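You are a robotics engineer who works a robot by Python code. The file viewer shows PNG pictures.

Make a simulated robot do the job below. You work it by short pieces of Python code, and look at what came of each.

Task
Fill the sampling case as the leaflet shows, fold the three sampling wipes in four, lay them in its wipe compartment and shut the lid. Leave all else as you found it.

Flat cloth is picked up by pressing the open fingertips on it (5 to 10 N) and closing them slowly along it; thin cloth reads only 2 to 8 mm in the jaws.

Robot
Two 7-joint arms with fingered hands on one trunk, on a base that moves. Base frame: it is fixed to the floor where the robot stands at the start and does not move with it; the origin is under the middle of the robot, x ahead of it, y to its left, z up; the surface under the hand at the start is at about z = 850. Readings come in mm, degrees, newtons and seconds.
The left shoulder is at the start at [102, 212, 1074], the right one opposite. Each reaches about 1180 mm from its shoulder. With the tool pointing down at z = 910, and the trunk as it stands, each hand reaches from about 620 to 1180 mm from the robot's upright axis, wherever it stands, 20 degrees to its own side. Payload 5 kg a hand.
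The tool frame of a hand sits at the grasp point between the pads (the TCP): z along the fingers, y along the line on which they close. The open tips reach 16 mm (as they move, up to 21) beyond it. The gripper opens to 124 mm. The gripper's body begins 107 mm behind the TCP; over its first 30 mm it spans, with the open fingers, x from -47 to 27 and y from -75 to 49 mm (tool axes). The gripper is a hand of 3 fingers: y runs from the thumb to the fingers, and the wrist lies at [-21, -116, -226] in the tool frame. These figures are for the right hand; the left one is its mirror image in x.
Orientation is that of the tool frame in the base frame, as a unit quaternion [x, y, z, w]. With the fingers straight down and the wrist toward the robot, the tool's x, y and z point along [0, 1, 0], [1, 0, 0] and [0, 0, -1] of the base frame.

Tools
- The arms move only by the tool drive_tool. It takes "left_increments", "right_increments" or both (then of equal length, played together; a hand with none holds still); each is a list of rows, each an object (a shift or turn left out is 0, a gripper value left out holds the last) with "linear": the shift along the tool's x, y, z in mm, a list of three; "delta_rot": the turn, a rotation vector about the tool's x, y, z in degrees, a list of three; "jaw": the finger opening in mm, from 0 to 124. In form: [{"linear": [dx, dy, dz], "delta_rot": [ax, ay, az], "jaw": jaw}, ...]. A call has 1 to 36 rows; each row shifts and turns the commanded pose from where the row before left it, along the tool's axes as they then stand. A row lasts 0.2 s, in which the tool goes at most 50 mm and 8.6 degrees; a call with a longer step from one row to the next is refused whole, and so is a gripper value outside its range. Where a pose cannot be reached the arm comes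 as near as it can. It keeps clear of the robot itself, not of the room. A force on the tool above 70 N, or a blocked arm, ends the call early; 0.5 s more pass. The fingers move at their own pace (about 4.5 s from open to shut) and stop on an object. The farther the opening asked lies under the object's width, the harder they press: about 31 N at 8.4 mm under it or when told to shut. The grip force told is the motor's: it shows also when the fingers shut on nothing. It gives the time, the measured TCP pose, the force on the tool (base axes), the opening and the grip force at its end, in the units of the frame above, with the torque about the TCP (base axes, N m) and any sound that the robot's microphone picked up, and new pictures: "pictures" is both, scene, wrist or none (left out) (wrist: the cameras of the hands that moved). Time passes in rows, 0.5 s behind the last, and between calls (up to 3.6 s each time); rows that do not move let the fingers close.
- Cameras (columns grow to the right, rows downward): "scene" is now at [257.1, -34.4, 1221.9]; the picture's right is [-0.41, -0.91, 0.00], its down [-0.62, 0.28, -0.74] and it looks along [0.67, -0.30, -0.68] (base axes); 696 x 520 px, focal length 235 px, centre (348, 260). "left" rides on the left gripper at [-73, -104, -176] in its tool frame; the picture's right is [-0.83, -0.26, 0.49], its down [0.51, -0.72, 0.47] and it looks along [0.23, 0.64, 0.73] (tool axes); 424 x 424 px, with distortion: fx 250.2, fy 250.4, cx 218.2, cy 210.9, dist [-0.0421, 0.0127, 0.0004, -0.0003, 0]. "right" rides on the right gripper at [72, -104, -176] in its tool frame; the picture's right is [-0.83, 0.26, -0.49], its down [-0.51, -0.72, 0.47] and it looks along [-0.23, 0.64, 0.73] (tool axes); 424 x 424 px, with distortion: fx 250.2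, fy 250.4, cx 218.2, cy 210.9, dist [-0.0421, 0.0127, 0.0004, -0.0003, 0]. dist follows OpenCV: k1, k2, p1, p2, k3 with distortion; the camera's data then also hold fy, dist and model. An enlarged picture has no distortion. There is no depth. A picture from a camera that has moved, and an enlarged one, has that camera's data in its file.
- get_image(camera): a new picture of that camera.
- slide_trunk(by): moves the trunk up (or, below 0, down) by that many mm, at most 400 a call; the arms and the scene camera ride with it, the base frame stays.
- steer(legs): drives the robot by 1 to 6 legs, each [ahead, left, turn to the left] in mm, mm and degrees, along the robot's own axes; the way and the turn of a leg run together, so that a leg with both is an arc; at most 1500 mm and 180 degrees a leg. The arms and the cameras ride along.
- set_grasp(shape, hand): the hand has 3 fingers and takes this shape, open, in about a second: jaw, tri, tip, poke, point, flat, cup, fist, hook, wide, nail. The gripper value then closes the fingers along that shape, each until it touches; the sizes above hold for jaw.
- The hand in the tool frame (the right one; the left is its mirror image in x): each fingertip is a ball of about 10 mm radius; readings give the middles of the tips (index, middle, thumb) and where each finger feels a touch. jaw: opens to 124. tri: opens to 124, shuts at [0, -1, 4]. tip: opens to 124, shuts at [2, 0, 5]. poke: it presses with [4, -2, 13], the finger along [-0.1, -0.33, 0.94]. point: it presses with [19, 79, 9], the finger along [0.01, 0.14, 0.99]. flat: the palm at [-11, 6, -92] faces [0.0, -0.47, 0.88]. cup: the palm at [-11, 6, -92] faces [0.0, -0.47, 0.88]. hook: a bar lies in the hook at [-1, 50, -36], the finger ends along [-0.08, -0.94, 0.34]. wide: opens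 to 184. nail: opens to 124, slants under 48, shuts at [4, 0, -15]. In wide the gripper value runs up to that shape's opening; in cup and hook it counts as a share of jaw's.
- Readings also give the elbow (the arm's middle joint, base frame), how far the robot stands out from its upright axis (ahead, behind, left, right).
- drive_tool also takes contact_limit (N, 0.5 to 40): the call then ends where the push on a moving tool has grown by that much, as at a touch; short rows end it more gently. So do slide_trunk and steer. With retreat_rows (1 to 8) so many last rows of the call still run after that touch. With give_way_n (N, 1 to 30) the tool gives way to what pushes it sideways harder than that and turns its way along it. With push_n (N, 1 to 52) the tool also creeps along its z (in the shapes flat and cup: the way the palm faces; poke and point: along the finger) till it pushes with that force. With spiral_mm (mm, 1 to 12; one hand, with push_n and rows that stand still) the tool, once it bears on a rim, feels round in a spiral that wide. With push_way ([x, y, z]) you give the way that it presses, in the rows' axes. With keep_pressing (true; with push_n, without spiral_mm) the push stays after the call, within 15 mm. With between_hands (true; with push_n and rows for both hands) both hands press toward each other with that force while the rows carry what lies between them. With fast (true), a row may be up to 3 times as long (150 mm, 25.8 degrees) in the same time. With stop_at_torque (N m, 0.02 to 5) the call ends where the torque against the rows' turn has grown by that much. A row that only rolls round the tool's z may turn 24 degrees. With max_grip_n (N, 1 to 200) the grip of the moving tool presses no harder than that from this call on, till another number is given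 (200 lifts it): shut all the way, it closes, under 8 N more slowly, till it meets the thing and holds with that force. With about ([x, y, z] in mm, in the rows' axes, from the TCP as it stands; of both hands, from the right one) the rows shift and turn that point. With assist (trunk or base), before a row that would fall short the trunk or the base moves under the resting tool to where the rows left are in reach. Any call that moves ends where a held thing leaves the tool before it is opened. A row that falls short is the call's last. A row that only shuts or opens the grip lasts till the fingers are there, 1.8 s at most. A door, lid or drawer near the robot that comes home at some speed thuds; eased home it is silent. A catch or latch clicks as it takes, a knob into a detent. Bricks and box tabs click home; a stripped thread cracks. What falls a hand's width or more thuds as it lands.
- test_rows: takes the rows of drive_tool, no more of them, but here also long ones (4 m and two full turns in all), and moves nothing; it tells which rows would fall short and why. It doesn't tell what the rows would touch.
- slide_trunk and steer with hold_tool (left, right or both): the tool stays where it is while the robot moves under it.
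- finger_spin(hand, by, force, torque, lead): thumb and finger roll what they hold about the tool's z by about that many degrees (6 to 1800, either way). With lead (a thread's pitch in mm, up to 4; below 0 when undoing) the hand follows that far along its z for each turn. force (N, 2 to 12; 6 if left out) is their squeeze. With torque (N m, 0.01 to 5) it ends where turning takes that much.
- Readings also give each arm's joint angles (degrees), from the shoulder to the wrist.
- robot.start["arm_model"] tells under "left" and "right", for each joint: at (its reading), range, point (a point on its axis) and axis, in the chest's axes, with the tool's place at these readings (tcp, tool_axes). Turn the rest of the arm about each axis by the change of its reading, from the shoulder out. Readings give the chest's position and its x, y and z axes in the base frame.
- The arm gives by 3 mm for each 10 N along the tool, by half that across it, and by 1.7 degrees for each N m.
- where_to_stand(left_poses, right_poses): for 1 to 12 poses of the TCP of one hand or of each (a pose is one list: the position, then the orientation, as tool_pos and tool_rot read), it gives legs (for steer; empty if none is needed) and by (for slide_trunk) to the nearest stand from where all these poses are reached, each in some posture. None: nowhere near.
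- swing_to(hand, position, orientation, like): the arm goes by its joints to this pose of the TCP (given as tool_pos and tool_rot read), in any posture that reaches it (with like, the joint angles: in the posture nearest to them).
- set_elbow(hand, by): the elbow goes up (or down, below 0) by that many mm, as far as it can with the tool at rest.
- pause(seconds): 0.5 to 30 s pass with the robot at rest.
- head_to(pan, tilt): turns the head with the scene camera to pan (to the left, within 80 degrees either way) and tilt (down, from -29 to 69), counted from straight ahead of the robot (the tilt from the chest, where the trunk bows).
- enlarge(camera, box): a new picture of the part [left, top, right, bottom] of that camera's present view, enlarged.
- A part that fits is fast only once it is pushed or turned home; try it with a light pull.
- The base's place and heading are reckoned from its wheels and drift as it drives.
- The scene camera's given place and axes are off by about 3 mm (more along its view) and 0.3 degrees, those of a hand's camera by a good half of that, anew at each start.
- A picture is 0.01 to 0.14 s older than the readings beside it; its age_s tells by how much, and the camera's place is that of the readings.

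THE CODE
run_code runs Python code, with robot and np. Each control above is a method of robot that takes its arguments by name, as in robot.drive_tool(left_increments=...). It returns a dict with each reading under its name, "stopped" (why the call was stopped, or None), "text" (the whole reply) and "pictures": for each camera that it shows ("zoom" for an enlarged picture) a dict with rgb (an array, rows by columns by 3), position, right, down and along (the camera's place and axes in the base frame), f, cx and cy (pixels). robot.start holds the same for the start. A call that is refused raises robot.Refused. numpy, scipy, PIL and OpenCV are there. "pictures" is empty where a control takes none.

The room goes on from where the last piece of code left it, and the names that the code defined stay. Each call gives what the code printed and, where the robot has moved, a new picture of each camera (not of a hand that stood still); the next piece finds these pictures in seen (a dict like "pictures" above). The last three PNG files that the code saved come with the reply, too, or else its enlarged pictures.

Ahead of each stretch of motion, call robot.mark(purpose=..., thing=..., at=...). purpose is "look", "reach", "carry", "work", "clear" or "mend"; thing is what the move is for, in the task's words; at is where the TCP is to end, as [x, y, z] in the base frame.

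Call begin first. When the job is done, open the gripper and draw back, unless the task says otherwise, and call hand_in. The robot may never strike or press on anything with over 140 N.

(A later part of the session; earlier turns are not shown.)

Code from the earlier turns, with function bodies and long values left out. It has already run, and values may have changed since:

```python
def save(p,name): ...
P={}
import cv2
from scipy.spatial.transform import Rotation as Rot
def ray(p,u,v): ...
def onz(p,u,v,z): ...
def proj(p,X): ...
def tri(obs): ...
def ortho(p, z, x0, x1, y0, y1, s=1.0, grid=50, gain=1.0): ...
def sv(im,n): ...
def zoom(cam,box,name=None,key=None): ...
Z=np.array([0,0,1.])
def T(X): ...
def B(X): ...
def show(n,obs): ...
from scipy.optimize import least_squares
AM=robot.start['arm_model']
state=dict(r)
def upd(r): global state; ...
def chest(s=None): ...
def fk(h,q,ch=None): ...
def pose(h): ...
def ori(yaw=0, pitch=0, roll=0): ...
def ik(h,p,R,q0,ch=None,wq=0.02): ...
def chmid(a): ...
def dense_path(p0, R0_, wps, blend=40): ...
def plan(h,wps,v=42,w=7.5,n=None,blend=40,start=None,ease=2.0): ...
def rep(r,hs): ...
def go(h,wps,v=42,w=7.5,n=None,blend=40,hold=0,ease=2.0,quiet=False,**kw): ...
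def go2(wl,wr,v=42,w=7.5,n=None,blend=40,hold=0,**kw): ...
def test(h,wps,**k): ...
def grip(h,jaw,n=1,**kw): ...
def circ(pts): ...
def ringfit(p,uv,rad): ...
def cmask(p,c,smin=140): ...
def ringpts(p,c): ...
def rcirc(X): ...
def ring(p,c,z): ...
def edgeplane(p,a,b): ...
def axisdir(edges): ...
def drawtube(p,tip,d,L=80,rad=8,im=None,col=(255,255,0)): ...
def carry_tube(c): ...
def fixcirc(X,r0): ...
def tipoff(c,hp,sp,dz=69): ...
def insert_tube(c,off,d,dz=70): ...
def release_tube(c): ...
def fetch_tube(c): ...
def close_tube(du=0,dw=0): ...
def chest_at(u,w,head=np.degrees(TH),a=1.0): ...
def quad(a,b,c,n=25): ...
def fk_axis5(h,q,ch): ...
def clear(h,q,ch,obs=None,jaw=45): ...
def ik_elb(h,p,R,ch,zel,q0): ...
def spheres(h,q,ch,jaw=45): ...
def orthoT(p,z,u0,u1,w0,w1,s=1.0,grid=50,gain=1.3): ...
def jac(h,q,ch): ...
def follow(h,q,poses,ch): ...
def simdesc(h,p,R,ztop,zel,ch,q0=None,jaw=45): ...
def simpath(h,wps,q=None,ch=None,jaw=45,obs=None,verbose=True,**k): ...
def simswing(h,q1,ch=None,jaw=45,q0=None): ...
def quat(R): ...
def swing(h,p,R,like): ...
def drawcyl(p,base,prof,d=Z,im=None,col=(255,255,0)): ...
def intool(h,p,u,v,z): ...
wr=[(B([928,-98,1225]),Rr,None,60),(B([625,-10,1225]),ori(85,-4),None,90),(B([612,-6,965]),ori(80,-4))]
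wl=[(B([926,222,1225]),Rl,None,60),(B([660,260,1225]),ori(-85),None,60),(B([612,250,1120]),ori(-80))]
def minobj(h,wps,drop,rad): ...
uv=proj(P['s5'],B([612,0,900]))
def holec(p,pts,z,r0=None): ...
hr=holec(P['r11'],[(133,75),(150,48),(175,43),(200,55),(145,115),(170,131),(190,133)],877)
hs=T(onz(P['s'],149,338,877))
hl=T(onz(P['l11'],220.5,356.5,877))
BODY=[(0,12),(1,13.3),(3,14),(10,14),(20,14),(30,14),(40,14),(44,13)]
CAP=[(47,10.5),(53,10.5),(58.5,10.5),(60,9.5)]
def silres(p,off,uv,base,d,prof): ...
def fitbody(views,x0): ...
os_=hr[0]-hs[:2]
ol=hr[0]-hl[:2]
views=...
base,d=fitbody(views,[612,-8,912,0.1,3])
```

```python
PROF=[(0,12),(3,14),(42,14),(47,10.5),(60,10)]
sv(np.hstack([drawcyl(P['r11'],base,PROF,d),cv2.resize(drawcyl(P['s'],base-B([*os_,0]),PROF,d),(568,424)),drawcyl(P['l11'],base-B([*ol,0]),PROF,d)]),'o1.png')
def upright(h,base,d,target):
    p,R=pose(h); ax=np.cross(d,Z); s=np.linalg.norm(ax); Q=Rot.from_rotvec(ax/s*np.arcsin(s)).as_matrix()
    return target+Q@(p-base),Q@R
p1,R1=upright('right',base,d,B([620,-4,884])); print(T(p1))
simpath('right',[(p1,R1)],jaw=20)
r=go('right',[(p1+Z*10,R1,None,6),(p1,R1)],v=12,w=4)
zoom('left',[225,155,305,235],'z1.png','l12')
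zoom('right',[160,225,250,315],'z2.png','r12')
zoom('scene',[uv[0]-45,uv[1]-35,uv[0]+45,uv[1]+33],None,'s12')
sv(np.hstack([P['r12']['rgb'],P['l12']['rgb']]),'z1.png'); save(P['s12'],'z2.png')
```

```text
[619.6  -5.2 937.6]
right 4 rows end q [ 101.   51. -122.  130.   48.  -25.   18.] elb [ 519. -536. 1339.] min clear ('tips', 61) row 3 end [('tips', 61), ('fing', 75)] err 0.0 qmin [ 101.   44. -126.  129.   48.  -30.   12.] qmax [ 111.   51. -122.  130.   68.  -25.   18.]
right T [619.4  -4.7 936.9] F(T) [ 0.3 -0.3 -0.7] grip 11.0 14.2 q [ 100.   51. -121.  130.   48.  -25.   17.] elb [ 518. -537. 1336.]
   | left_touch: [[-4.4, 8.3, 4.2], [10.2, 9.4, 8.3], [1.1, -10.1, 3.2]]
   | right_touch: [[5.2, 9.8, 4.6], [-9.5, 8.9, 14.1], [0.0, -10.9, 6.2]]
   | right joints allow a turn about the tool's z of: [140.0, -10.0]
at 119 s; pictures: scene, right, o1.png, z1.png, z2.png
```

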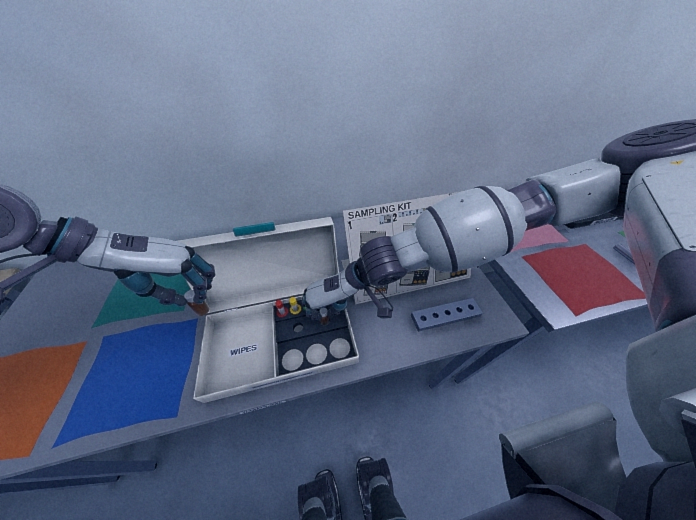

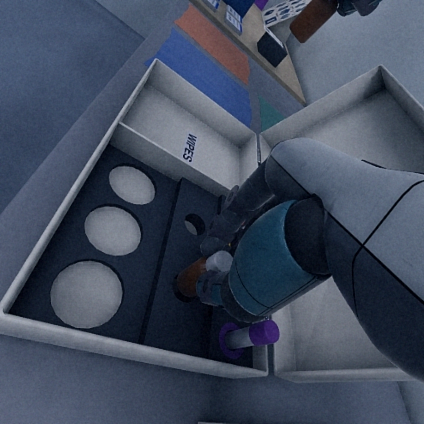

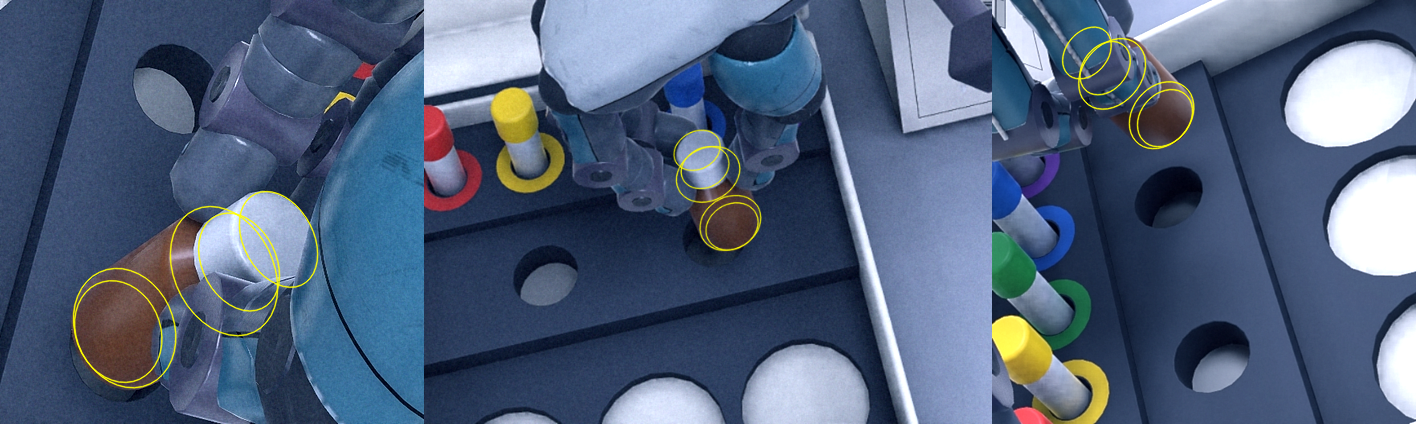

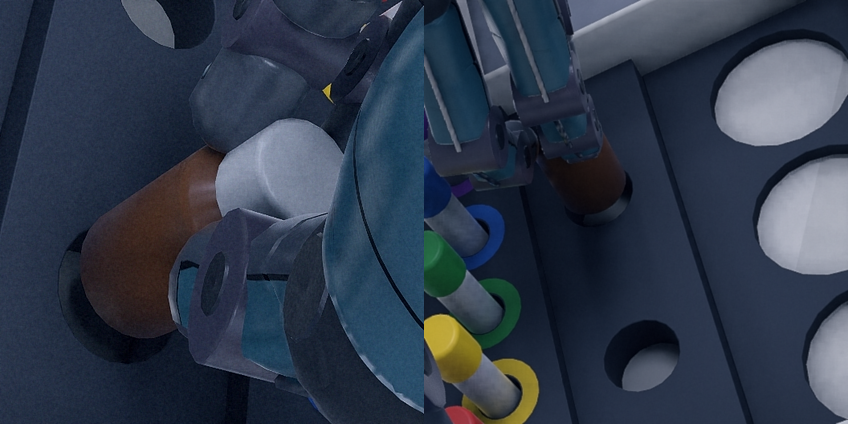

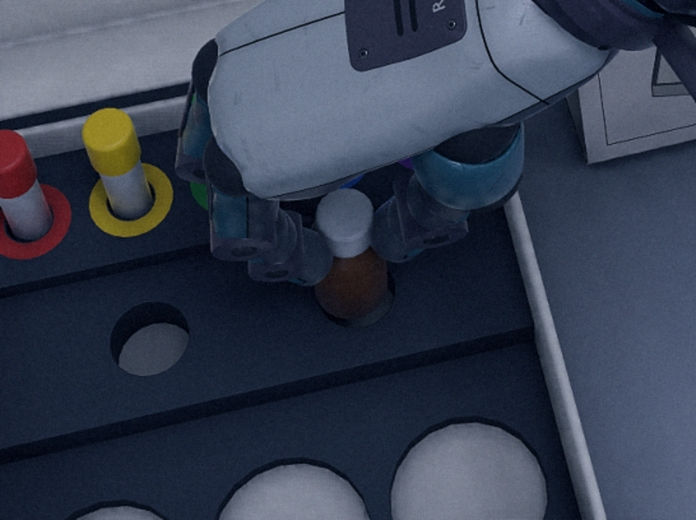

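```python
h2=holec(P['r12'],[(85,232),(66,252),(58,285),(66,325),(90,352),(125,362),(155,355)],877); print(h2)
o_r=np.array([620,-4.2])-h2[0]; o_s=np.array([620,-4.2])-[616.3,-0.9]; o_l=np.array([620,-4.2])-[617.4,-4.1]
views=[(P['r12'],o_r,BODY,[(88,235),(80,265),(89,300),(112,326),(145,337),(168,333),(140,192),(200,148)]),(P['r12'],o_r,CAP,[(262,128),(290,118),(320,129),(232,152),(216,187)]),
(P['s12'],o_s,BODY,[(316,288),(324,310),(350,321),(375,313),(388,292),(386,268)]),(P['s12'],o_s,CAP,[(317,212),(326,193),(345,188),(365,195),(373,216)]),
(P['l12'],o_l,BODY,[(140,203),(160,213),(182,208),(197,192),(202,172),(186,142)])]
base,d=fitbody(views,[620,-4,884,0.1,0.1])
```

```text
(array([620.5,  -6.4]), np.float64(14.80140561816966))
base [618.4  -2.7 885.2] lean [-1.  -0.8] rms 0.55
at 119 s; pictures: none, as the robot has not moved
```

```python
p1,R1=upright('right',base,d,B([620,-4.2,881]))
go('right',[(p1,R1)],v=4,w=2,quiet=True)
r=go('right',[(p1-Z*28,R1)],v=4,ease=0,contact_limit=3)
zoom('left',[225,155,305,235],'z1.png'); zoom('scene',[uv[0]-45,uv[1]-35,uv[0]+45,uv[1]+33],'z2.png')
print(T(p1))
```

```text
STOPPED: stopped in row 7 (right hand): the force on the tool changed by as much as was asked; the commanded pose now lies on the row's line, as far along as the tool got
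right T [621.7  -5.8 911.2] F(T) [ 0.6 -0.5  0.1] grip 11.0 14.1 q [  99.   49. -122.  128.   48.  -24.   17.] elb [ 528. -528. 1326.]
   | left_touch: [[-4.4, 8.5, 4.3], [10.2, 8.7, 8.3], [0.9, -10.5, 2.7]]
   | right_touch: [[5.3, 10.0, 5.9], [-10.0, 8.7, 13.9], [-1.4, -10.5, 6.2]]
   | right joints allow a turn about the tool's z of: [110.0, -10.0]
   | stopped in row 7 (right hand): the force on the tool changed by as much as was asked; the commanded pose now lies on the row's line, as far along as the tool got
[622.   -5.5 932.7]
at 122 s; pictures: scene, right, z1.png, z2.png
```

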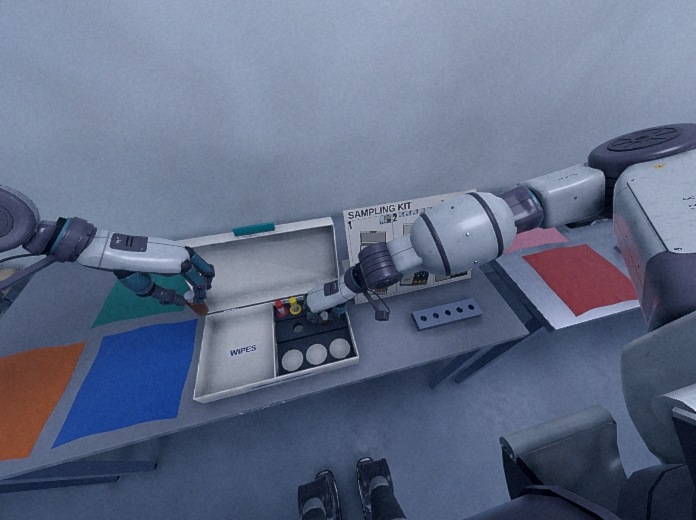

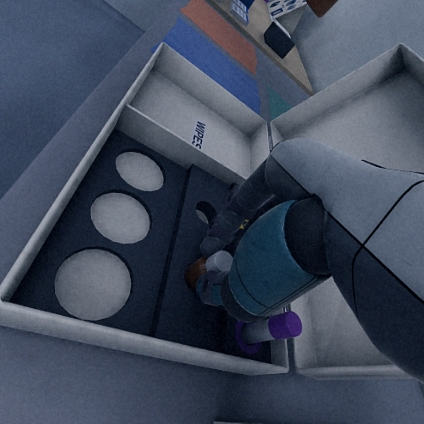

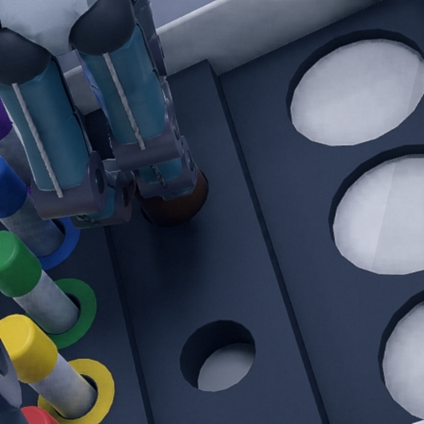

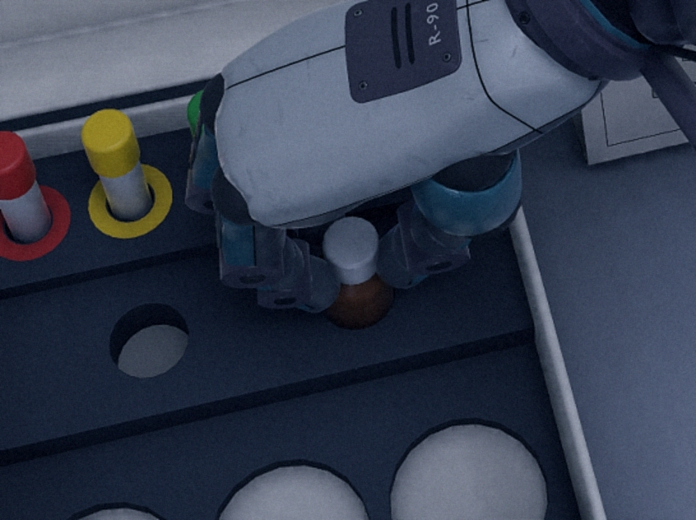

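```python
def dishfit(p,z,seed=None):
    hsv=cv2.cvtColor(cv2.GaussianBlur(p['rgb'],(3,3),0),cv2.COLOR_RGB2HSV).astype(int)
    m=((hsv[...,0]>10)&(hsv[...,0]<30)&(hsv[...,1]>90)&(hsv[...,2]>30)).astype(np.uint8)
    cs,_=cv2.findContours(m,cv2.RETR_EXTERNAL,cv2.CHAIN_APPROX_NONE)
    k=max(cs,key=cv2.contourArea) if seed is None else min([c for c in cs if len(c)>20],key=lambda c:np.linalg.norm(c[:,0].mean(0)-seed))
    return rcirc([T(onz(p,u,v,z)) for u,v in k[:,0,:]+.5])
for z in (864,868,872,876):
    print(z,[ (k,dishfit(P[k],z,s)[0].round(1).tolist(),round(dishfit(P[k],z,s)[1],1)) for k,s in [('r8d',None),('r10d',None),('r5b',None),('r4z',(223,355)),('l4z',(410,195))]])
    print('   d2',[(k,dishfit(P[k],z,s)[0].round(1).tolist(),round(dishfit(P[k],z,s)[1],1)) for k,s in [('r5a',None),('l5z',None),('l11f',(182,403))]],' d3',dishfit(P['l7b'],z,(105,173)))
zoom('left',[176,215,276,315],'z1.png','l13')
zoom('scene',[150,250,240,325],'z2.png','s13')
im=np.clip(P['l7b']['rgb']*1.6,0,255).astype(np.uint8)
c=dishfit(P['l7b'],870,(105,173))[0]
sv(cv2.resize(drawcyl(P['l7b'],B([*c,870]),[(0,27.5),(-18,27.5)]),None,fx=2,fy=2),'o1.png')
```

```text
864 [('r8d', [922.9, -205.1], np.float64(24.7)), ('r10d', [923.0, -205.2], np.float64(24.8)), ('r5b', [920.5, -201.7], np.float64(24.0)), ('r4z', [922.7, -204.2], np.float64(23.2)), ('l4z', [924.5, -204.5], np.float64(22.7))]
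   d2 [('r5a', [839.6, 362.8], np.float64(24.3)), ('l5z', [840.2, 347.4], np.float64(23.9)), ('l11f', [843.1, 347.0], np.float64(21.4))]  d3 (array([ 967.3, -406.6]), np.float64(12.154768585309405))
868 [('r8d', [922.6, -205.2], np.float64(24.4)), ('r10d', [922.7, -205.3], np.float64(24.4)), ('r5b', [920.4, -200.8], np.float64(23.8)), ('r4z', [921.2, -204.6], np.float64(23.0)), ('l4z', [924.1, -203.7], np.float64(22.5))]
   d2 [('r5a', [840.1, 359.4], np.float64(24.1)), ('l5z', [840.6, 347.3], np.float64(23.7)), ('l11f', [840.2, 347.0], np.float64(21.2))]  d3 (array([ 965.7, -393.1]), np.float64(11.935862352363289))
872 [('r8d', [922.3, -205.4], np.float64(24.0)), ('r10d', [922.4, -205.5], np.float64(23.9)), ('r5b', [920.3, -199.8], np.float64(23.6)), ('r4z', [919.6, -205.1], np.float64(22.8)), ('l4z', [923.7, -202.9], np.float64(22.4))]
   d2 [('r5a', [840.6, 355.9], np.float64(23.9)), ('l5z', [841.0, 347.2], np.float64(23.5)), ('l11f', [837.2, 346.9], np.float64(21.0))]  d3 (array([ 964.2, -379.7]), np.float64(11.716956119482854))
876 [('r8d', [922.1, -205.6], np.float64(23.6)), ('r10d', [922.1, -205.6], np.float64(23.5)), ('r5b', [920.1, -198.9], np.float64(23.4)), ('r4z', [918.1, -205.5], np.float64(22.6)), ('l4z', [923.3, -202.1], np.float64(22.3))]
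   d2 [('r5a', [841.1, 352.4], np.float64(23.7)), ('l5z', [841.4, 347.2], np.float64(23.3)), ('l11f', [834.3, 346.8], np.float64(20.8))]  d3 (array([ 962.6, -366.2]), np.float64(11.498049886544026))
at 122 s; pictures: z1.png, z2.png, o1.png
```

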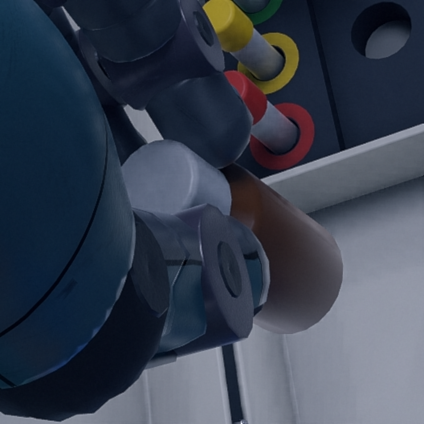

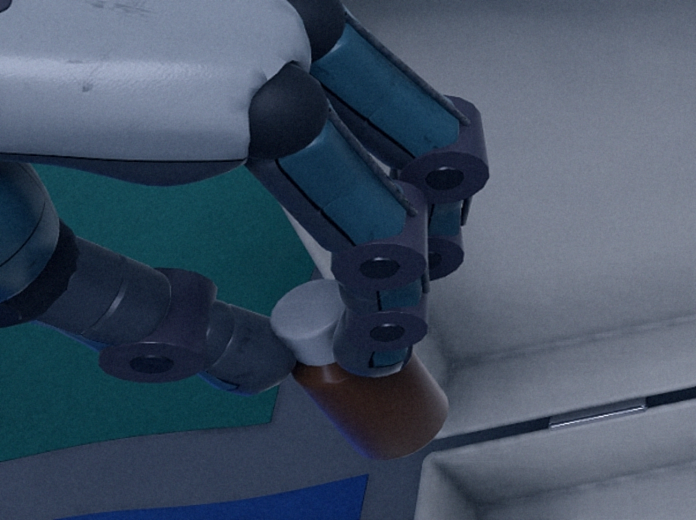

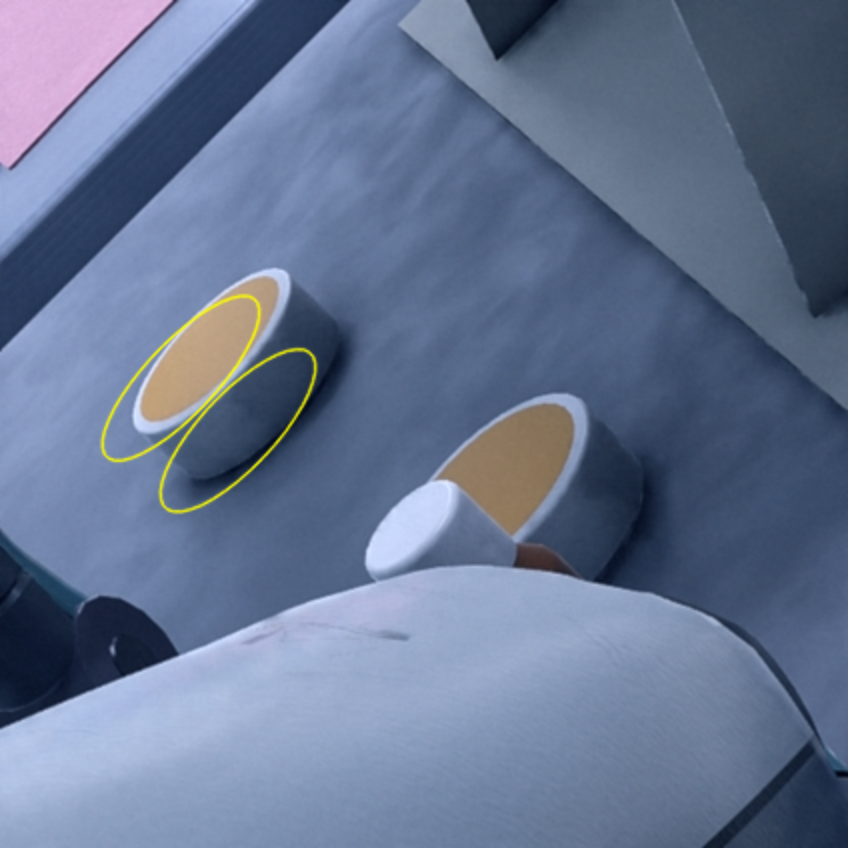

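```python
views=[(P['l13'],[0,0],BODY,[(240,168),(300,207),(332,235),(343,268),(335,300),(312,324),(285,333),(258,324)]),(P['l13'],[0,0],CAP,[(122,168),(140,147),(165,140),(188,147),(220,175),(231,200)]),
(P['s13'],[1.2,-3.9],BODY,[(297,380),(335,425),(370,453),(400,459),(432,443),(448,412),(440,385),(415,350)]),(P['s13'],[1.2,-3.9],CAP,[(271,320),(280,298),(300,283),(325,280),(280,345)])]
baseL,dL=fitbody(views,[612,248,1070,0.1,0.1])
pl,Rl=pose('left'); bL_t=Rl.T@(baseL-pl); dL_t=Rl.T@dL; print(bL_t,dL_t*57.3)
def ik_soft(h,p,R,ch,q0,zel=1500):
    rg=np.array(AM[h]['range'],float); lo=rg[:,0]+2; hi=rg[:,1]-2
    lo[2]=-125;hi[2]=125; lo[4]=-138; hi[4]=138
    q0=np.clip(q0,lo+.1,hi-.1)
    def f(q):
        pp,RR,pts=fk(h,q,ch)
        return np.r_[pp-p,5*np.degrees(Rot.from_matrix(RR@R.T).as_rotvec()),0.004*(pts[3][2]-zel),0.001*(q-q0)]
    s=least_squares(f,q0,bounds=(lo,hi)); e=f(s.x); return s.x,np.linalg.norm(e[:3])+np.linalg.norm(e[3:6])
def chest_now(u,w,head=-14.2,dz=0):
    cp,cR=chest(); x,y,hd=state['robot x, y, heading']; Q=Rot.from_euler('z',head-hd,degrees=True).as_matrix()
    return Q@(cp-[x,y,0])+B([u,w,dz]),Q@cR
for name,pt in [('d1',[922,-204,868]),('d3',[955,-390,868])]:
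  for (u,w,hd,dz) in [(175,26,-14.2,0),(175,26,-14.2,20),(240,26,-14.2,20),(240,-150,-14.2,20),(240,-300,-14.2,20)]:
    c2=chest_now(u,w,hd,dz); out=[]
    for yaw,rol in [(105,0),(120,0),(135,0),(150,0),(120,7)]:
        q,e=ik_soft('right',B(pt),ori(yaw,0,rol),c2,np.array([98,26,-114,60,136,-68,-102.]))
        out.append((yaw,rol,round(e),clear('right',q,c2,jaw=75)[0],int(q[5])))
    print(name,(u,w,dz),out)
```

```text
base [ 611.8  248.5 1066.3] lean [ 4.4 -1.6] rms 0.76
[-0.9 -0.2 54. ] [  3.7   2.3 -57.1]
d1 (175, 26, 0) [(105, 0, 0, ('fore', -22), -64), (120, 0, 0, ('fore', -12), -74), (135, 0, 0, ('fore', -5), -83), (150, 0, 0, ('fore', 4), -89), (120, 7, 0, ('fore', -10), -82)]
d1 (175, 26, 20) [(105, 0, 0, ('fore', -20), -63), (120, 0, 0, ('fore', -9), -74), (135, 0, 0, ('fore', -2), -82), (150, 0, 0, ('fore', 6), -89), (120, 7, 0, ('fore', -8), -81)]
d1 (240, 26, 20) [(105, 0, 0, ('fore', -5), -55), (120, 0, 0, ('fore', 8), -65), (135, 0, 0, ('fore', 19), -73), (150, 0, 0, ('fore', 32), -79), (120, 7, 0, ('fore', 13), -72)]
d1 (240, -150, 20) [(105, 0, 0, ('fore', 8), -46), (120, 0, 0, ('fore', 16), -57), (135, 0, 0, ('fore', 26), -67), (150, 0, 0, ('fore', 36), -75), (120, 7, 0, ('fore', 21), -65)]
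d1 (240, -300, 20) [(105, 0, 0, ('fore', 15), -42), (120, 0, 0, ('fore', 19), -55), (135, 0, 0, ('fore', 25), -66), (150, 0, 0, ('fore', 31), -76), (120, 7, 0, ('fore', 23), -64)]
d3 (175, 26, 0) [(105, 0, 0, ('fore', -27), -84), (120, 0, 4, ('fore', -22), -98), (135, 0, 16, ('fore', -14), -102), (150, 0, 22, ('fore', -8), -106), (120, 7, 23, ('fore', -17), -99)]
d3 (175, 26, 20) [(105, 0, 0, ('fore', -25), -85), (120, 0, 10, ('fore', -20), -96), (135, 0, 22, ('fore', -13), -100), (150, 0, 28, ('fore', -7), -106), (120, 7, 30, ('fore', -15), -98)]
d3 (240, 26, 20) [(105, 0, 0, ('fore', -8), -73), (120, 0, 0, ('fore', 2), -82), (135, 0, 0, ('fore', 17), -88), (150, 0, 0, ('fore', 3), -92), (120, 7, 0, ('fore', 12), -88)]
d3 (240, -150, 20) [(105, 0, 0, ('fore', 9), -60), (120, 0, 0, ('fore', 14), -70), (135, 0, 0, ('fore', 17), -78), (150, 0, 0, ('fore', 3), -84), (120, 7, 0, ('fore', 14), -77)]
d3 (240, -300, 20) [(105, 0, 0, ('fore', 31), -52), (120, 0, 0, ('fore', 32), -63), (135, 0, 0, ('fore', 17), -73), (150, 0, 0, ('fore', 3), -81), (120, 7, 0, ('fore', 14), -71)]
at 122 s; pictures: none, as the robot has not moved
```

```python
pr,Rr=pose('right')
robot.mark(purpose='clear',thing='brown bottle in the case',at=B([600,-230,1060]).tolist())
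upd(robot.drive_tool(right_increments=[{'jaw':34.}]))
go('right',[(pr+Z*45,Rr)],v=25,quiet=True,ease=1)
p1,R1=upright('left',baseL,dL,B([617.4,75.3,886]))
wl=[(B([612,120,1080]),R1,None,50),(p1+Z*40,R1,None,15),(p1,R1)]
wr=[(B([615,-40,1010]),Rr,None,30),(B([600,-230,1060]),ori(75))]
simpath('left',wl,jaw=20); simpath('right',wr)
robot.mark(purpose='carry',thing='second brown bottle',at=(p1-Z*27).tolist())
r=go2(wl,wr,v=32)
zoom('left',[186,225,276,315],'z1.png','l14')
uv=proj(P['s5'],B([612,60,900])); zoom('scene',[uv[0]-45,uv[1]-35,uv[0]+45,uv[1]+33],'z2.png','s14')
p=robot.get_image(camera='right')['pictures']['right']; uv2=proj(p,B([618,50,895])); print(uv2)
zoom('right',[uv2[0]-40,max(0,uv2[1]-40),uv2[0]+40,max(0,uv2[1]-40)+80],'z3.png','r14')
```

```text
left 9 rows end q [ 106.   50. -125.  130.   57.  -26.   12.] elb [ 523.  588. 1364.] min clear ('tips', 65) row 8 end [('tips', 65), ('fing', 77)] err 0.0 qmin [ 106.   50. -126.  130.   57.  -48.  -34.] qmax [ 129.   76. -122.  136.  110.  -26.   12.]
right 9 rows end q [ 138.   81. -140.  133.  106.  -44.  -36.] elb [ 290. -654. 1396.] min clear ('tips', 65) row 0 end [('tips', 123), ('fing', 141)] err 0.0 qmin [ 106.   51. -140.  132.   55.  -44.  -36.] qmax [ 138.   81. -123.  136.  106.  -23.   14.]
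left T [614.7  77.5 940.5] F(T) [-0.  -0.3 -0.4] grip 13.6 14.0 q [ 105.   51. -124.  130.   58.  -27.   11.] elb [ 520.  591. 1358.]
right T [ 599.6 -229.2 1061.5] F(T) [ 0.3 -0.3  0. ] grip 33.2 0.0 q [ 117.   83. -117.  133.  103.  -48.  -34.] elb [ 283. -657. 1368.]
   | left_touch: [[-5.0, 8.6, 4.1], [10.4, 7.9, 7.6], [0.7, -9.7, 3.8]]
   | left joints allow a turn about the tool's z of: [10.0, -140.0]
   | right joints allow a turn about the tool's z of: [40.0, -180.0]
[191.5 160.5]
at 127 s; pictures: scene, right, left, z1.png, z2.png, z3.png
```

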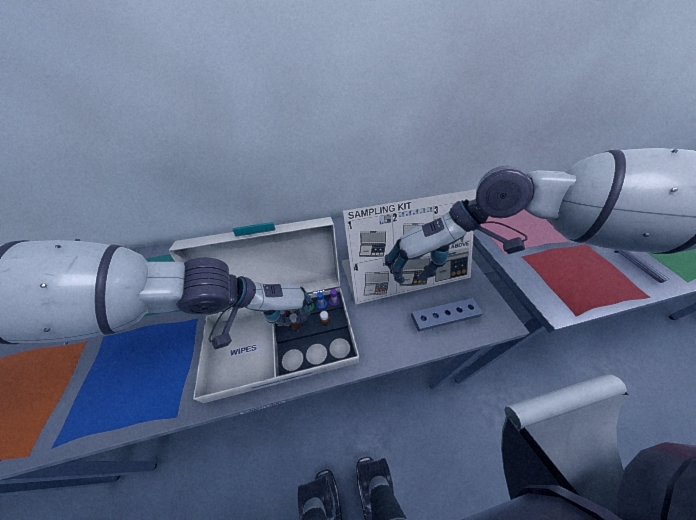

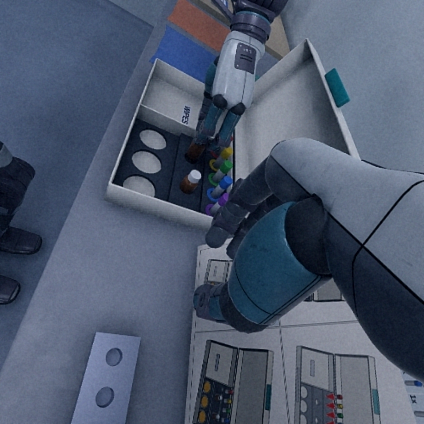

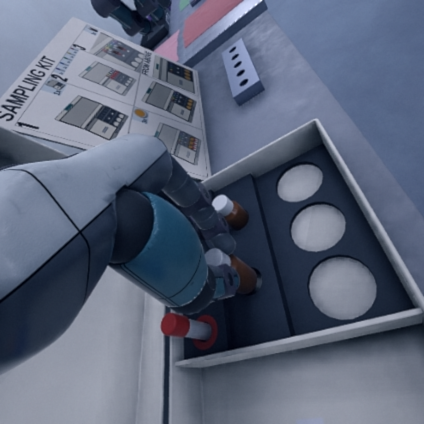

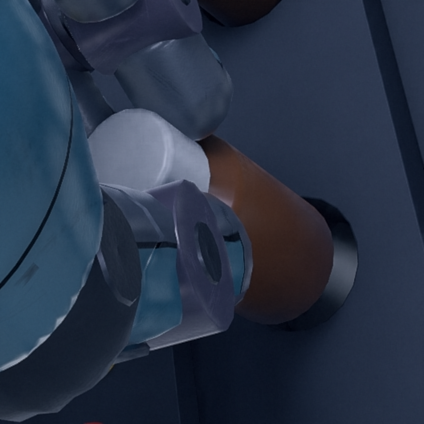

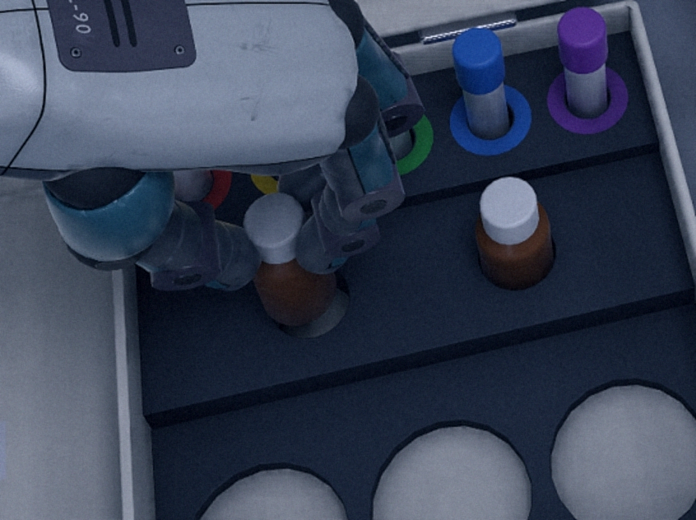

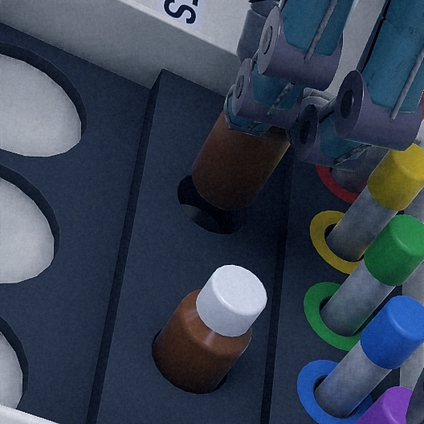

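```python
hl=holec(P['l14'],[(305,197),(330,205),(350,228),(358,258),(350,290),(330,316),(300,330)],877,15)
hs=holec(P['s14'],[(279,326),(295,335),(315,336),(335,327),(348,308),(346,285)],877,15)
hr=holec(P['r14'],[(190,175),(178,188),(181,207),(197,225),(220,233),(240,228)],877,15)
print(hl,hs,hr)
views=[(P['l14'],[0,0],BODY,[(222,140),(290,190),(322,218),(333,252),(325,285),(303,312),(275,323),(248,315)]),(P['l14'],[0,0],CAP,[(92,133),(110,115),(135,109),(158,115),(200,145),(210,172)]),
(P['s14'],hl-hs,BODY,[(254,280),(262,303),(278,321),(298,327),(320,319),(334,298)]),(P['s14'],hl-hs,CAP,[(244,218),(254,198),(273,192),(293,198),(304,218)]),
(P['r14'],hl-hr,BODY,[(191,178),(198,196),(218,208),(240,208),(256,196),(280,155),(215,128)])]
base,d=fitbody(views,[617,76,886,0.1,0.1]); print(T(base)[:2]-hl)
```

```text
[617.8  75. ] [616.8  79.1] [621.7  74.5]
base [616.7  77.  886.4] lean [ 0.2 -0.7] rms 0.67
[-1.  2.]
at 127 s; pictures: none, as the robot has not moved
```

```python
P['l14f']=seen['left']; P['r14f']=seen['right']; P['s14f']=seen['scene']
zoom('left',[255,110,424,340],None,'l14c')
p1,R1=upright('left',base,d,B([*hl,881]))
go('left',[(p1,R1)],v=4,w=2,quiet=True)
r=go('left',[(p1-Z*28,R1)],v=4,ease=0,contact_limit=3)
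print(T(p1))
zoom('right',[uv2[0]-40,uv2[1]-40,uv2[0]+40,uv2[1]+40],'z3.png')
save(P['l14c'],'z1.png')
zoom('scene',[262,310,372,392],'z2.png','s15')
```

```text
STOPPED: stopped in row 7 (left hand): the force on the tool changed by as much as was asked; the commanded pose now lies on the row's line, as far along as the tool got
left T [616.1  75.8 912.8] F(T) [-0.5  0.5  1.1] grip 12.5 14.0 q [ 100.   51. -123.  128.   55.  -25.   11.] elb [ 520.  589. 1334.]
   | left_touch: [[-3.0, 7.5, 5.3], [10.2, 8.9, 6.1], [0.6, -10.4, 3.5]]
   | left joints allow a turn about the tool's z of: [10.0, -110.0]
   | stopped in row 7 (left hand): the force on the tool changed by as much as was asked; the commanded pose now lies on the row's line, as far along as the tool got
[615.6  76.1 935.1]
at 130 s; pictures: scene, left, z3.png, z1.png, z2.png
```

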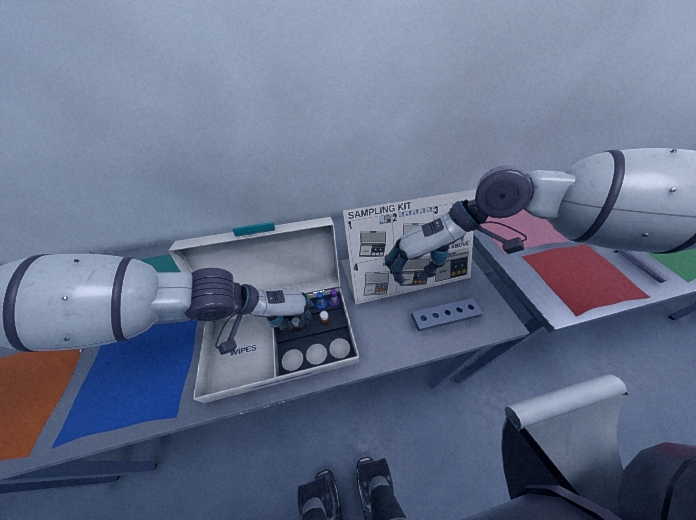

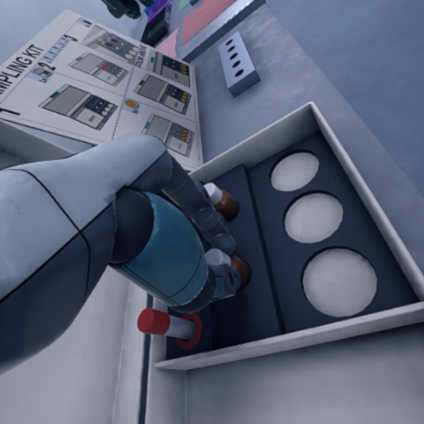

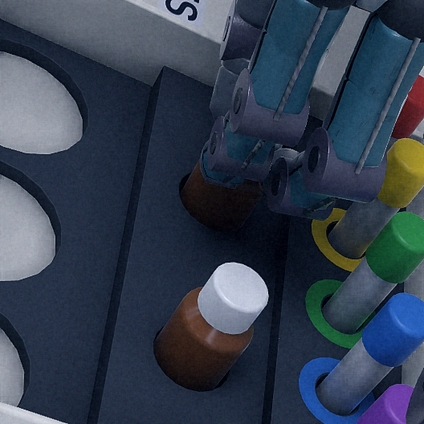

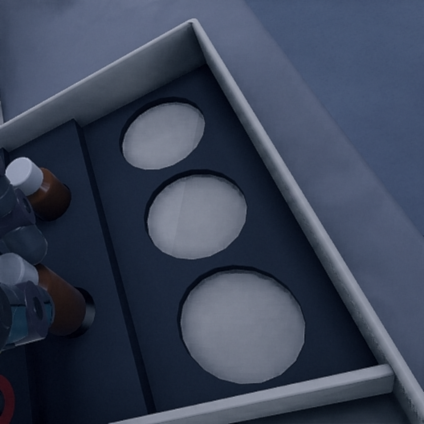

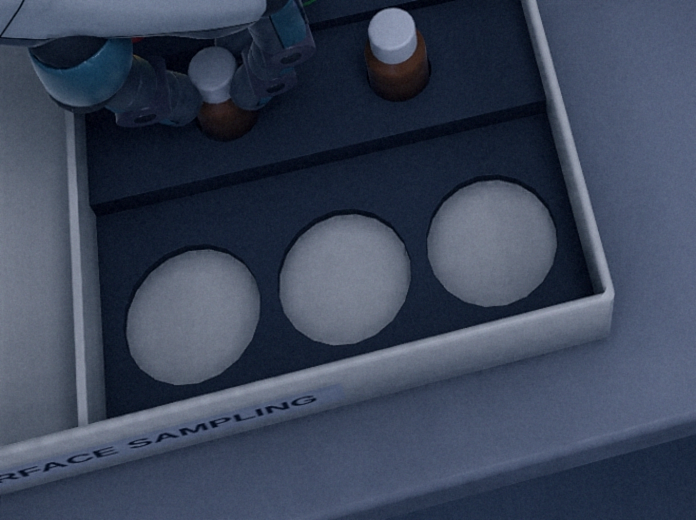

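```python
def shifted(p,off): q=dict(p); q['position']=np.array(p['position'])+B(off); return q
S15=shifted(P['s15'],[1.0,-4.1,0])
show('rim FR',[(P['l14c'],194,21),(S15,609,293)])
show('div/front',[(P['l14c'],392,369),(S15,84,424)])
show('foam FR corner',[(P['l14c'],206,64),(S15,594,292)])
show('step top R',[(P['l14c'],75,120),(S15,546,101)])
show('step bot R',[(P['l14c'],83,127),(S15,548,111)])
L1=[(181,312),(195,281),(235,265),(275,277),(300,305),(303,345),(280,375),(245,383),(205,368),(184,340)]
S1=[(126,325),(135,285),(165,255),(205,245),(240,260),(259,295),(253,340),(225,373),(185,385),(145,372)]
for z in (860,864,868):
    print(z,holec(P['l14c'],L1,z),holec(S15,S1,z))
    print('  ',holec(S15,[(278,285),(290,243),(320,217),(355,209),(390,222),(410,260),(402,310),(370,340),(330,343),(292,322)],z),holec(S15,[(426,245),(440,200),(480,176),(520,183),(550,215),(555,260),(530,295),(490,306),(450,291)],z))
    print('  foam edges',T(onz(P['l14c'],206,64,z)),T(onz(P['l14c'],376,362,z)),T(onz(P['l14c'],83,127,z)),T(onz(S15,98,216,z)),T(onz(S15,107,415,z)))
for z in (856,860): print('floor',z,holec(P['l14c'],[(181,314),(197,284),(235,270),(274,281),(298,306)],z,29.2))
```

```text
rim FR [ 458.1 -186.8  900. ] T [489.8 -69.6 900. ] [0.1, 0.1]
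div/front [511.1  16.1 899.6] T [491.8 140.1 899.6] [0.2, 0.2]
foam FR corner [ 466.  -184.4  868.4] T [496.9 -65.3 868.4] [4.6, 4.6]
step top R [ 554.3 -209.1  872.8] T [588.6 -67.8 872.8] [0.3, 0.3]
step bot R [ 553.4 -209.8  861.6] T [587.9 -68.6 861.6] [0.2, 0.2]
860 (array([536.3,  99.3]), np.float64(28.688699805533247)) (array([536.9, 101.4]), np.float64(28.980580725341593))
   (array([537. ,  35.2]), np.float64(29.111566414997256)) (array([536.8, -29.9]), np.float64(28.89693074661892))
  foam edges [492.3 -70.3 860. ] [491.7 130.2 860. ] [588.2 -70.1 860. ] [589.4 138.7 860. ] [504.8 139.5 860. ]
864 (array([535.9, 100.5]), np.float64(28.22541841989785)) (array([535.5, 100.8]), np.float64(28.805709216959674))
   (array([535.5,  35. ]), np.float64(28.935904526841384)) (array([535.4, -29.7]), np.float64(28.722563989964154))
  foam edges [492.6 -66.4 864. ] [492.  130.9 864. ] [587.  -66.2 864. ] [587.7 137.9 864. ] [503.6 138.7 864. ]
868 (array([535.5, 101.7]), np.float64(27.762137034259332)) (array([534.1, 100.2]), np.float64(28.630837708589798))
   (array([534.1,  34.8]), np.float64(28.76024263868041)) (array([534. , -29.5]), np.float64(28.548197233309377))
  foam edges [493.  -62.5 868. ] [492.4 131.6 868. ] [585.7 -62.3 868. ] [586. 137. 868.] [502.4 137.9 868. ]
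floor 856 [537.6 100.6]
floor 860 [537.3 102.3]
at 130 s; pictures: none, as the robot has not moved
```

```python
pl,Rl=pose('left')
RD=ori(-70,-1.5)
wl=[(pl+Z*50,Rl,None,20),(B([630,200,975]),ori(-75),78,60),(B([700,450,965]),RD,None,70),(B([850,430,940]),RD,None,50),(B([843,347,915]),RD)]
q=simpath('left',wl,jaw=78); simpath('left',[(B([841,347,870]),RD)],q=q,jaw=78)
print(robot.test_rows(left_increments=plan('left',wl)[0])['text'])
robot.mark(purpose='clear',thing='second brown bottle',at=(pl+Z*50).tolist())
upd(robot.drive_tool(left_increments=[{'jaw':34.}]))
robot.mark(purpose='reach',thing='dish behind the lid',at=B([841,347,870]).tolist())
r=go('left',wl,v=38)
zoom('left',[160,190,330,360],'z1.png','l16')
zoom('scene',[262,285,372,367],'z2.png')
```

```text
left 18 rows end q [ 109.   56. -129.   90.  134.  -35.  -67.] elb [ 485.  619. 1377.] min clear ('tips', -2) row 9 end [('knuck', 18), ('palm', 24)] err 0.0 qmin [ 102.   51. -137.   87.   56.  -43.  -73.] qmax [ 122.   78. -123.  131.  136.  -24.   11.]
left 3 rows end q [ 104.   55. -127.   87.  136.  -33.  -71.] elb [ 494.  612. 1351.] min clear ('knuck', 20) row 0 end [('knuck', 29), ('palm', 31)] err 0.0 qmin [ 104.   55. -128.   87.  135.  -35.  -71.] qmax [ 108.   56. -127.   89.  136.  -33.  -68.]
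every row is in reach
left fingertips at the last pose, as now bent (base frame): [[896.0, 117.0, 911.0], [919.0, 118.0, 911.0], [900.0, 148.0, 913.0]]
left T [844.1 346.3 915.8] F(T) [ 0.3  0.1 -0.2] grip 75.7 0.0 q [ 103.   58. -119.   90.  126.  -39.  -63.] elb [ 473.  628. 1350.]
   | left joints allow a turn about the tool's z of: [140.0, -20.0]
at 135 s; pictures: scene, left, z1.png, z2.png
```

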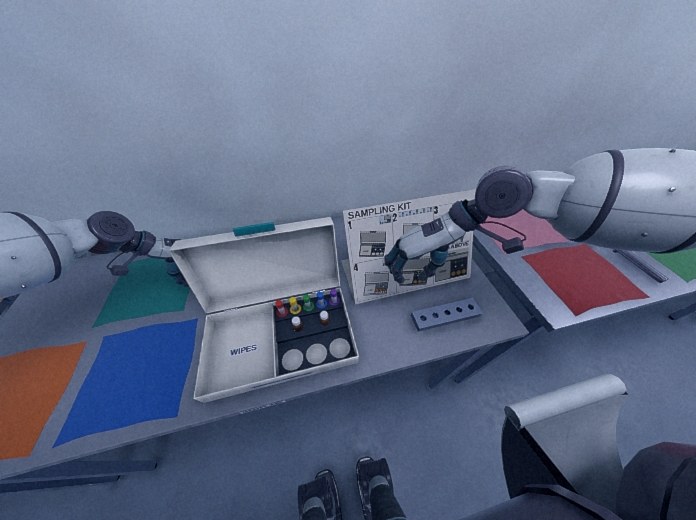

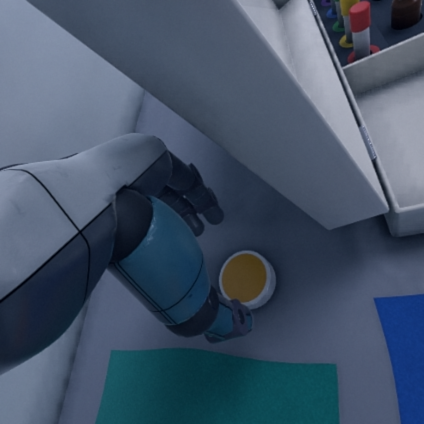

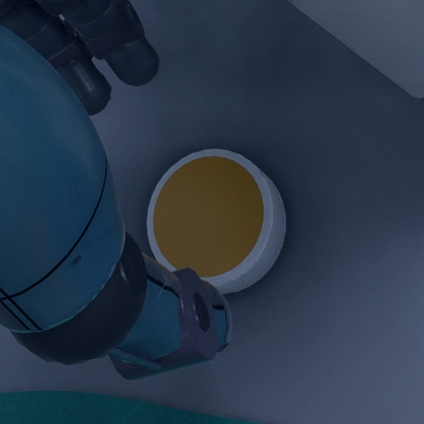

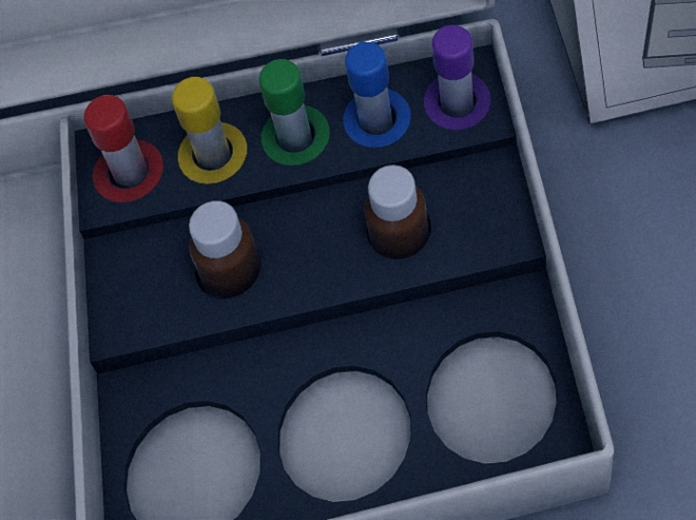

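```python
for z in (866,869,872): print(z,dishfit(P['l16'],z),dishfit(P['l5z'],z), holec(P['l16'],[(147,220),(160,180),(190,155),(220,149),(250,162),(271,195),(268,240),(245,270)],z))
c=dishfit(P['l16'],869)[0]
pt=B([*c,865.5])-RD@np.array([1.0,2.4,5.0]); print(T(pt))
r=go('left',[(pt+Z*20,RD,None,8),(pt,RD)],v=10,contact_limit=4)
zoom('left',[150,180,320,350],'z1.png','l17'); print(dishfit(P['l17'],869))
```

```text
866 (array([842.5, 345.9]), np.float64(23.779175818871224)) (array([840.4, 347.4]), np.float64(23.79234393979344)) (array([842.3, 346. ]), np.float64(27.71166787155118))
869 (array([841.2, 346.9]), np.float64(23.467385926148054)) (array([840.7, 347.3]), np.float64(23.630381081096072)) (array([841. , 346.9]), np.float64(27.34831558302911))
872 (array([839.9, 347.8]), np.float64(23.155596033429507)) (array([841. , 347.2]), np.float64(23.468418222426884)) (array([839.7, 347.8]), np.float64(26.984963294483688))
[839.5 348.6 870.6]
left T [839.1 348.4 870.5] F(T) [0.1 0.  0.1] grip 75.7 0.1 q [  98.   57. -118.   87.  128.  -36.  -66.] elb [ 480.  623. 1328.]
   | left joints allow a turn about the tool's z of: [140.0, -20.0]
(array([841.3, 347.1]), np.float64(23.402676715959785))
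at 138 s; pictures: scene, left, z1.png
```

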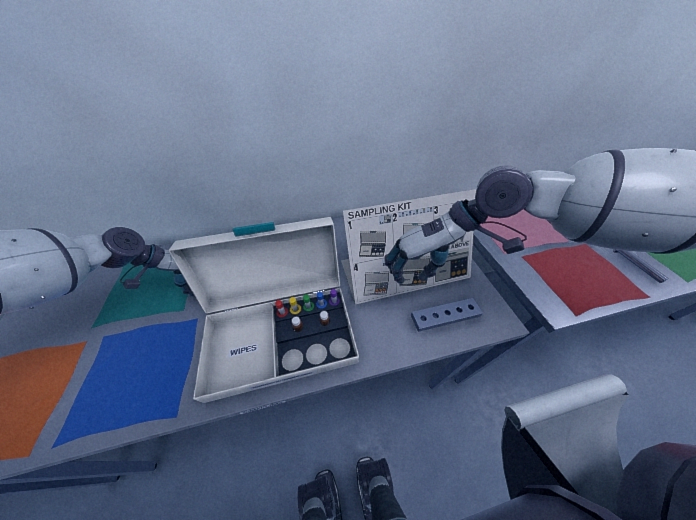

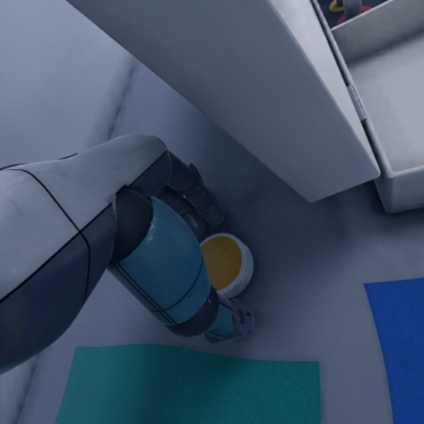

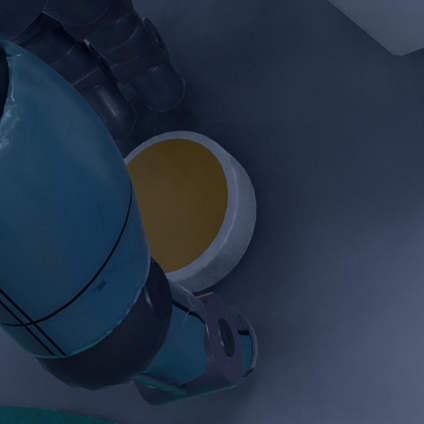

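```python
r=grip('left',40,4,max_grip_n=9)
print(circ(state['left_touch']))
zoom('left',[150,180,320,350],'z1.png','l18'); print(dishfit(P['l18'],869))
```

```text
left T [839.3 348.3 871.2] F(T) [ 0.2 -0.1  0.9] grip 46.0 9.3 q [  98.   57. -118.   87.  128.  -36.  -66.] elb [ 479.  622. 1328.]
   | left_mean force: [0.08, -0.09, 0.33]
   | left_touch: [[-6.1, 25.0, 5.0], [12.2, 26.0, 4.7], [1.1, -28.0, 5.2]]
   | right_mean force: [0.15, -0.25, -0.25]
   | left joints allow a turn about the tool's z of: [140.0, -20.0]
tips [[-8.6, 31.5, 4.5], [15.3, 33.0, 5.2], [-0.5, -35.9, 4.1]]
(array([ 4.5, -0.6]), np.float64(27.65391780757482))
(array([841.1, 347.9]), np.float64(23.30439066343094))
at 140 s; pictures: scene, left, z1.png
```

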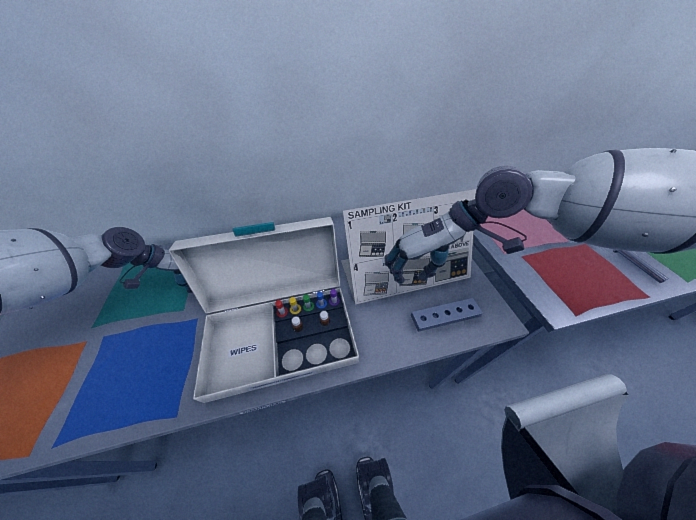

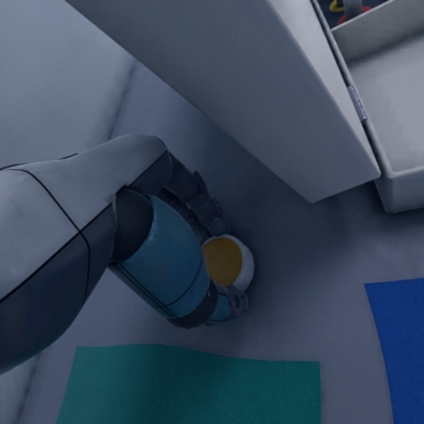

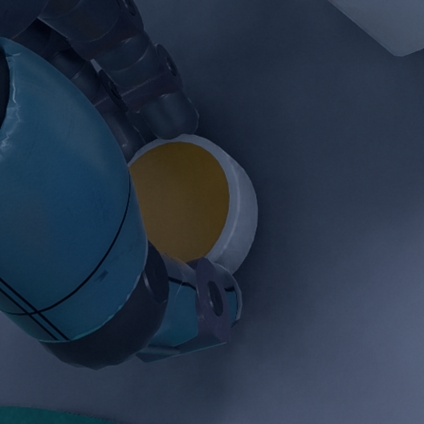

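```python
def minclear(h,wps,jaw=45,q=None,ch=None,obs=None):
    ch=ch or chest(); q=np.array(state[h+'_joint angles'] if q is None else q,float)
    p,R,_=fk(h,q,ch); _,ps=plan(h,wps,start=(p,R),v=20,w=4); qs=follow(h,q,ps,ch)
    cl=[clear(h,x,ch,obs,jaw)[0] for x in qs]; i=int(np.argmin([c[1] for c in cl])); print('min clear',cl[i],'at',T(ps[i][0]).round(0),'end q',qs[-1].round(0)); return cl[i][1]
RP=ori(-90,-1.5)
wl=[(B([842,352,900]),RD,None,15),(B([850,470,915]),RD,None,60),(B([620,460,960]),ori(-80,-1.5),None,80),(B([535,60,960]),RP,None,25),(B([533,58,915]),RP)]
if minclear('left',wl,46)>15:
    robot.mark(purpose='carry',thing='first dish',at=B([535,62,881]).tolist())
    r=go('left',wl,v=38)
    zoom('left',[160,180,340,360],'z1.png','l19')
    zoom('scene',[252,300,372,390],'z2.png','s19')
    zoom('right',[100,90,220,210],'z3.png','r19')
```

```text
min clear ('knuck', 24) at [841. 351. 890.] end q [  96.   49. -118.  134.   62.  -35.    1.]
left T [533.7  57.7 914.3] F(T) [-0.  -0.3 -0.1] grip 45.8 8.7 q [  95.   49. -118.  134.   62.  -35.    1.] elb [ 527.  579. 1305.]
   | left_touch: [[-5.6, 25.0, 5.1], [12.1, 25.8, 5.1], [0.6, -28.6, 4.8]]
   | left joints allow a turn about the tool's z of: [230.0, -50.0]
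at 145 s; pictures: scene, left, z1.png, z2.png, z3.png
```

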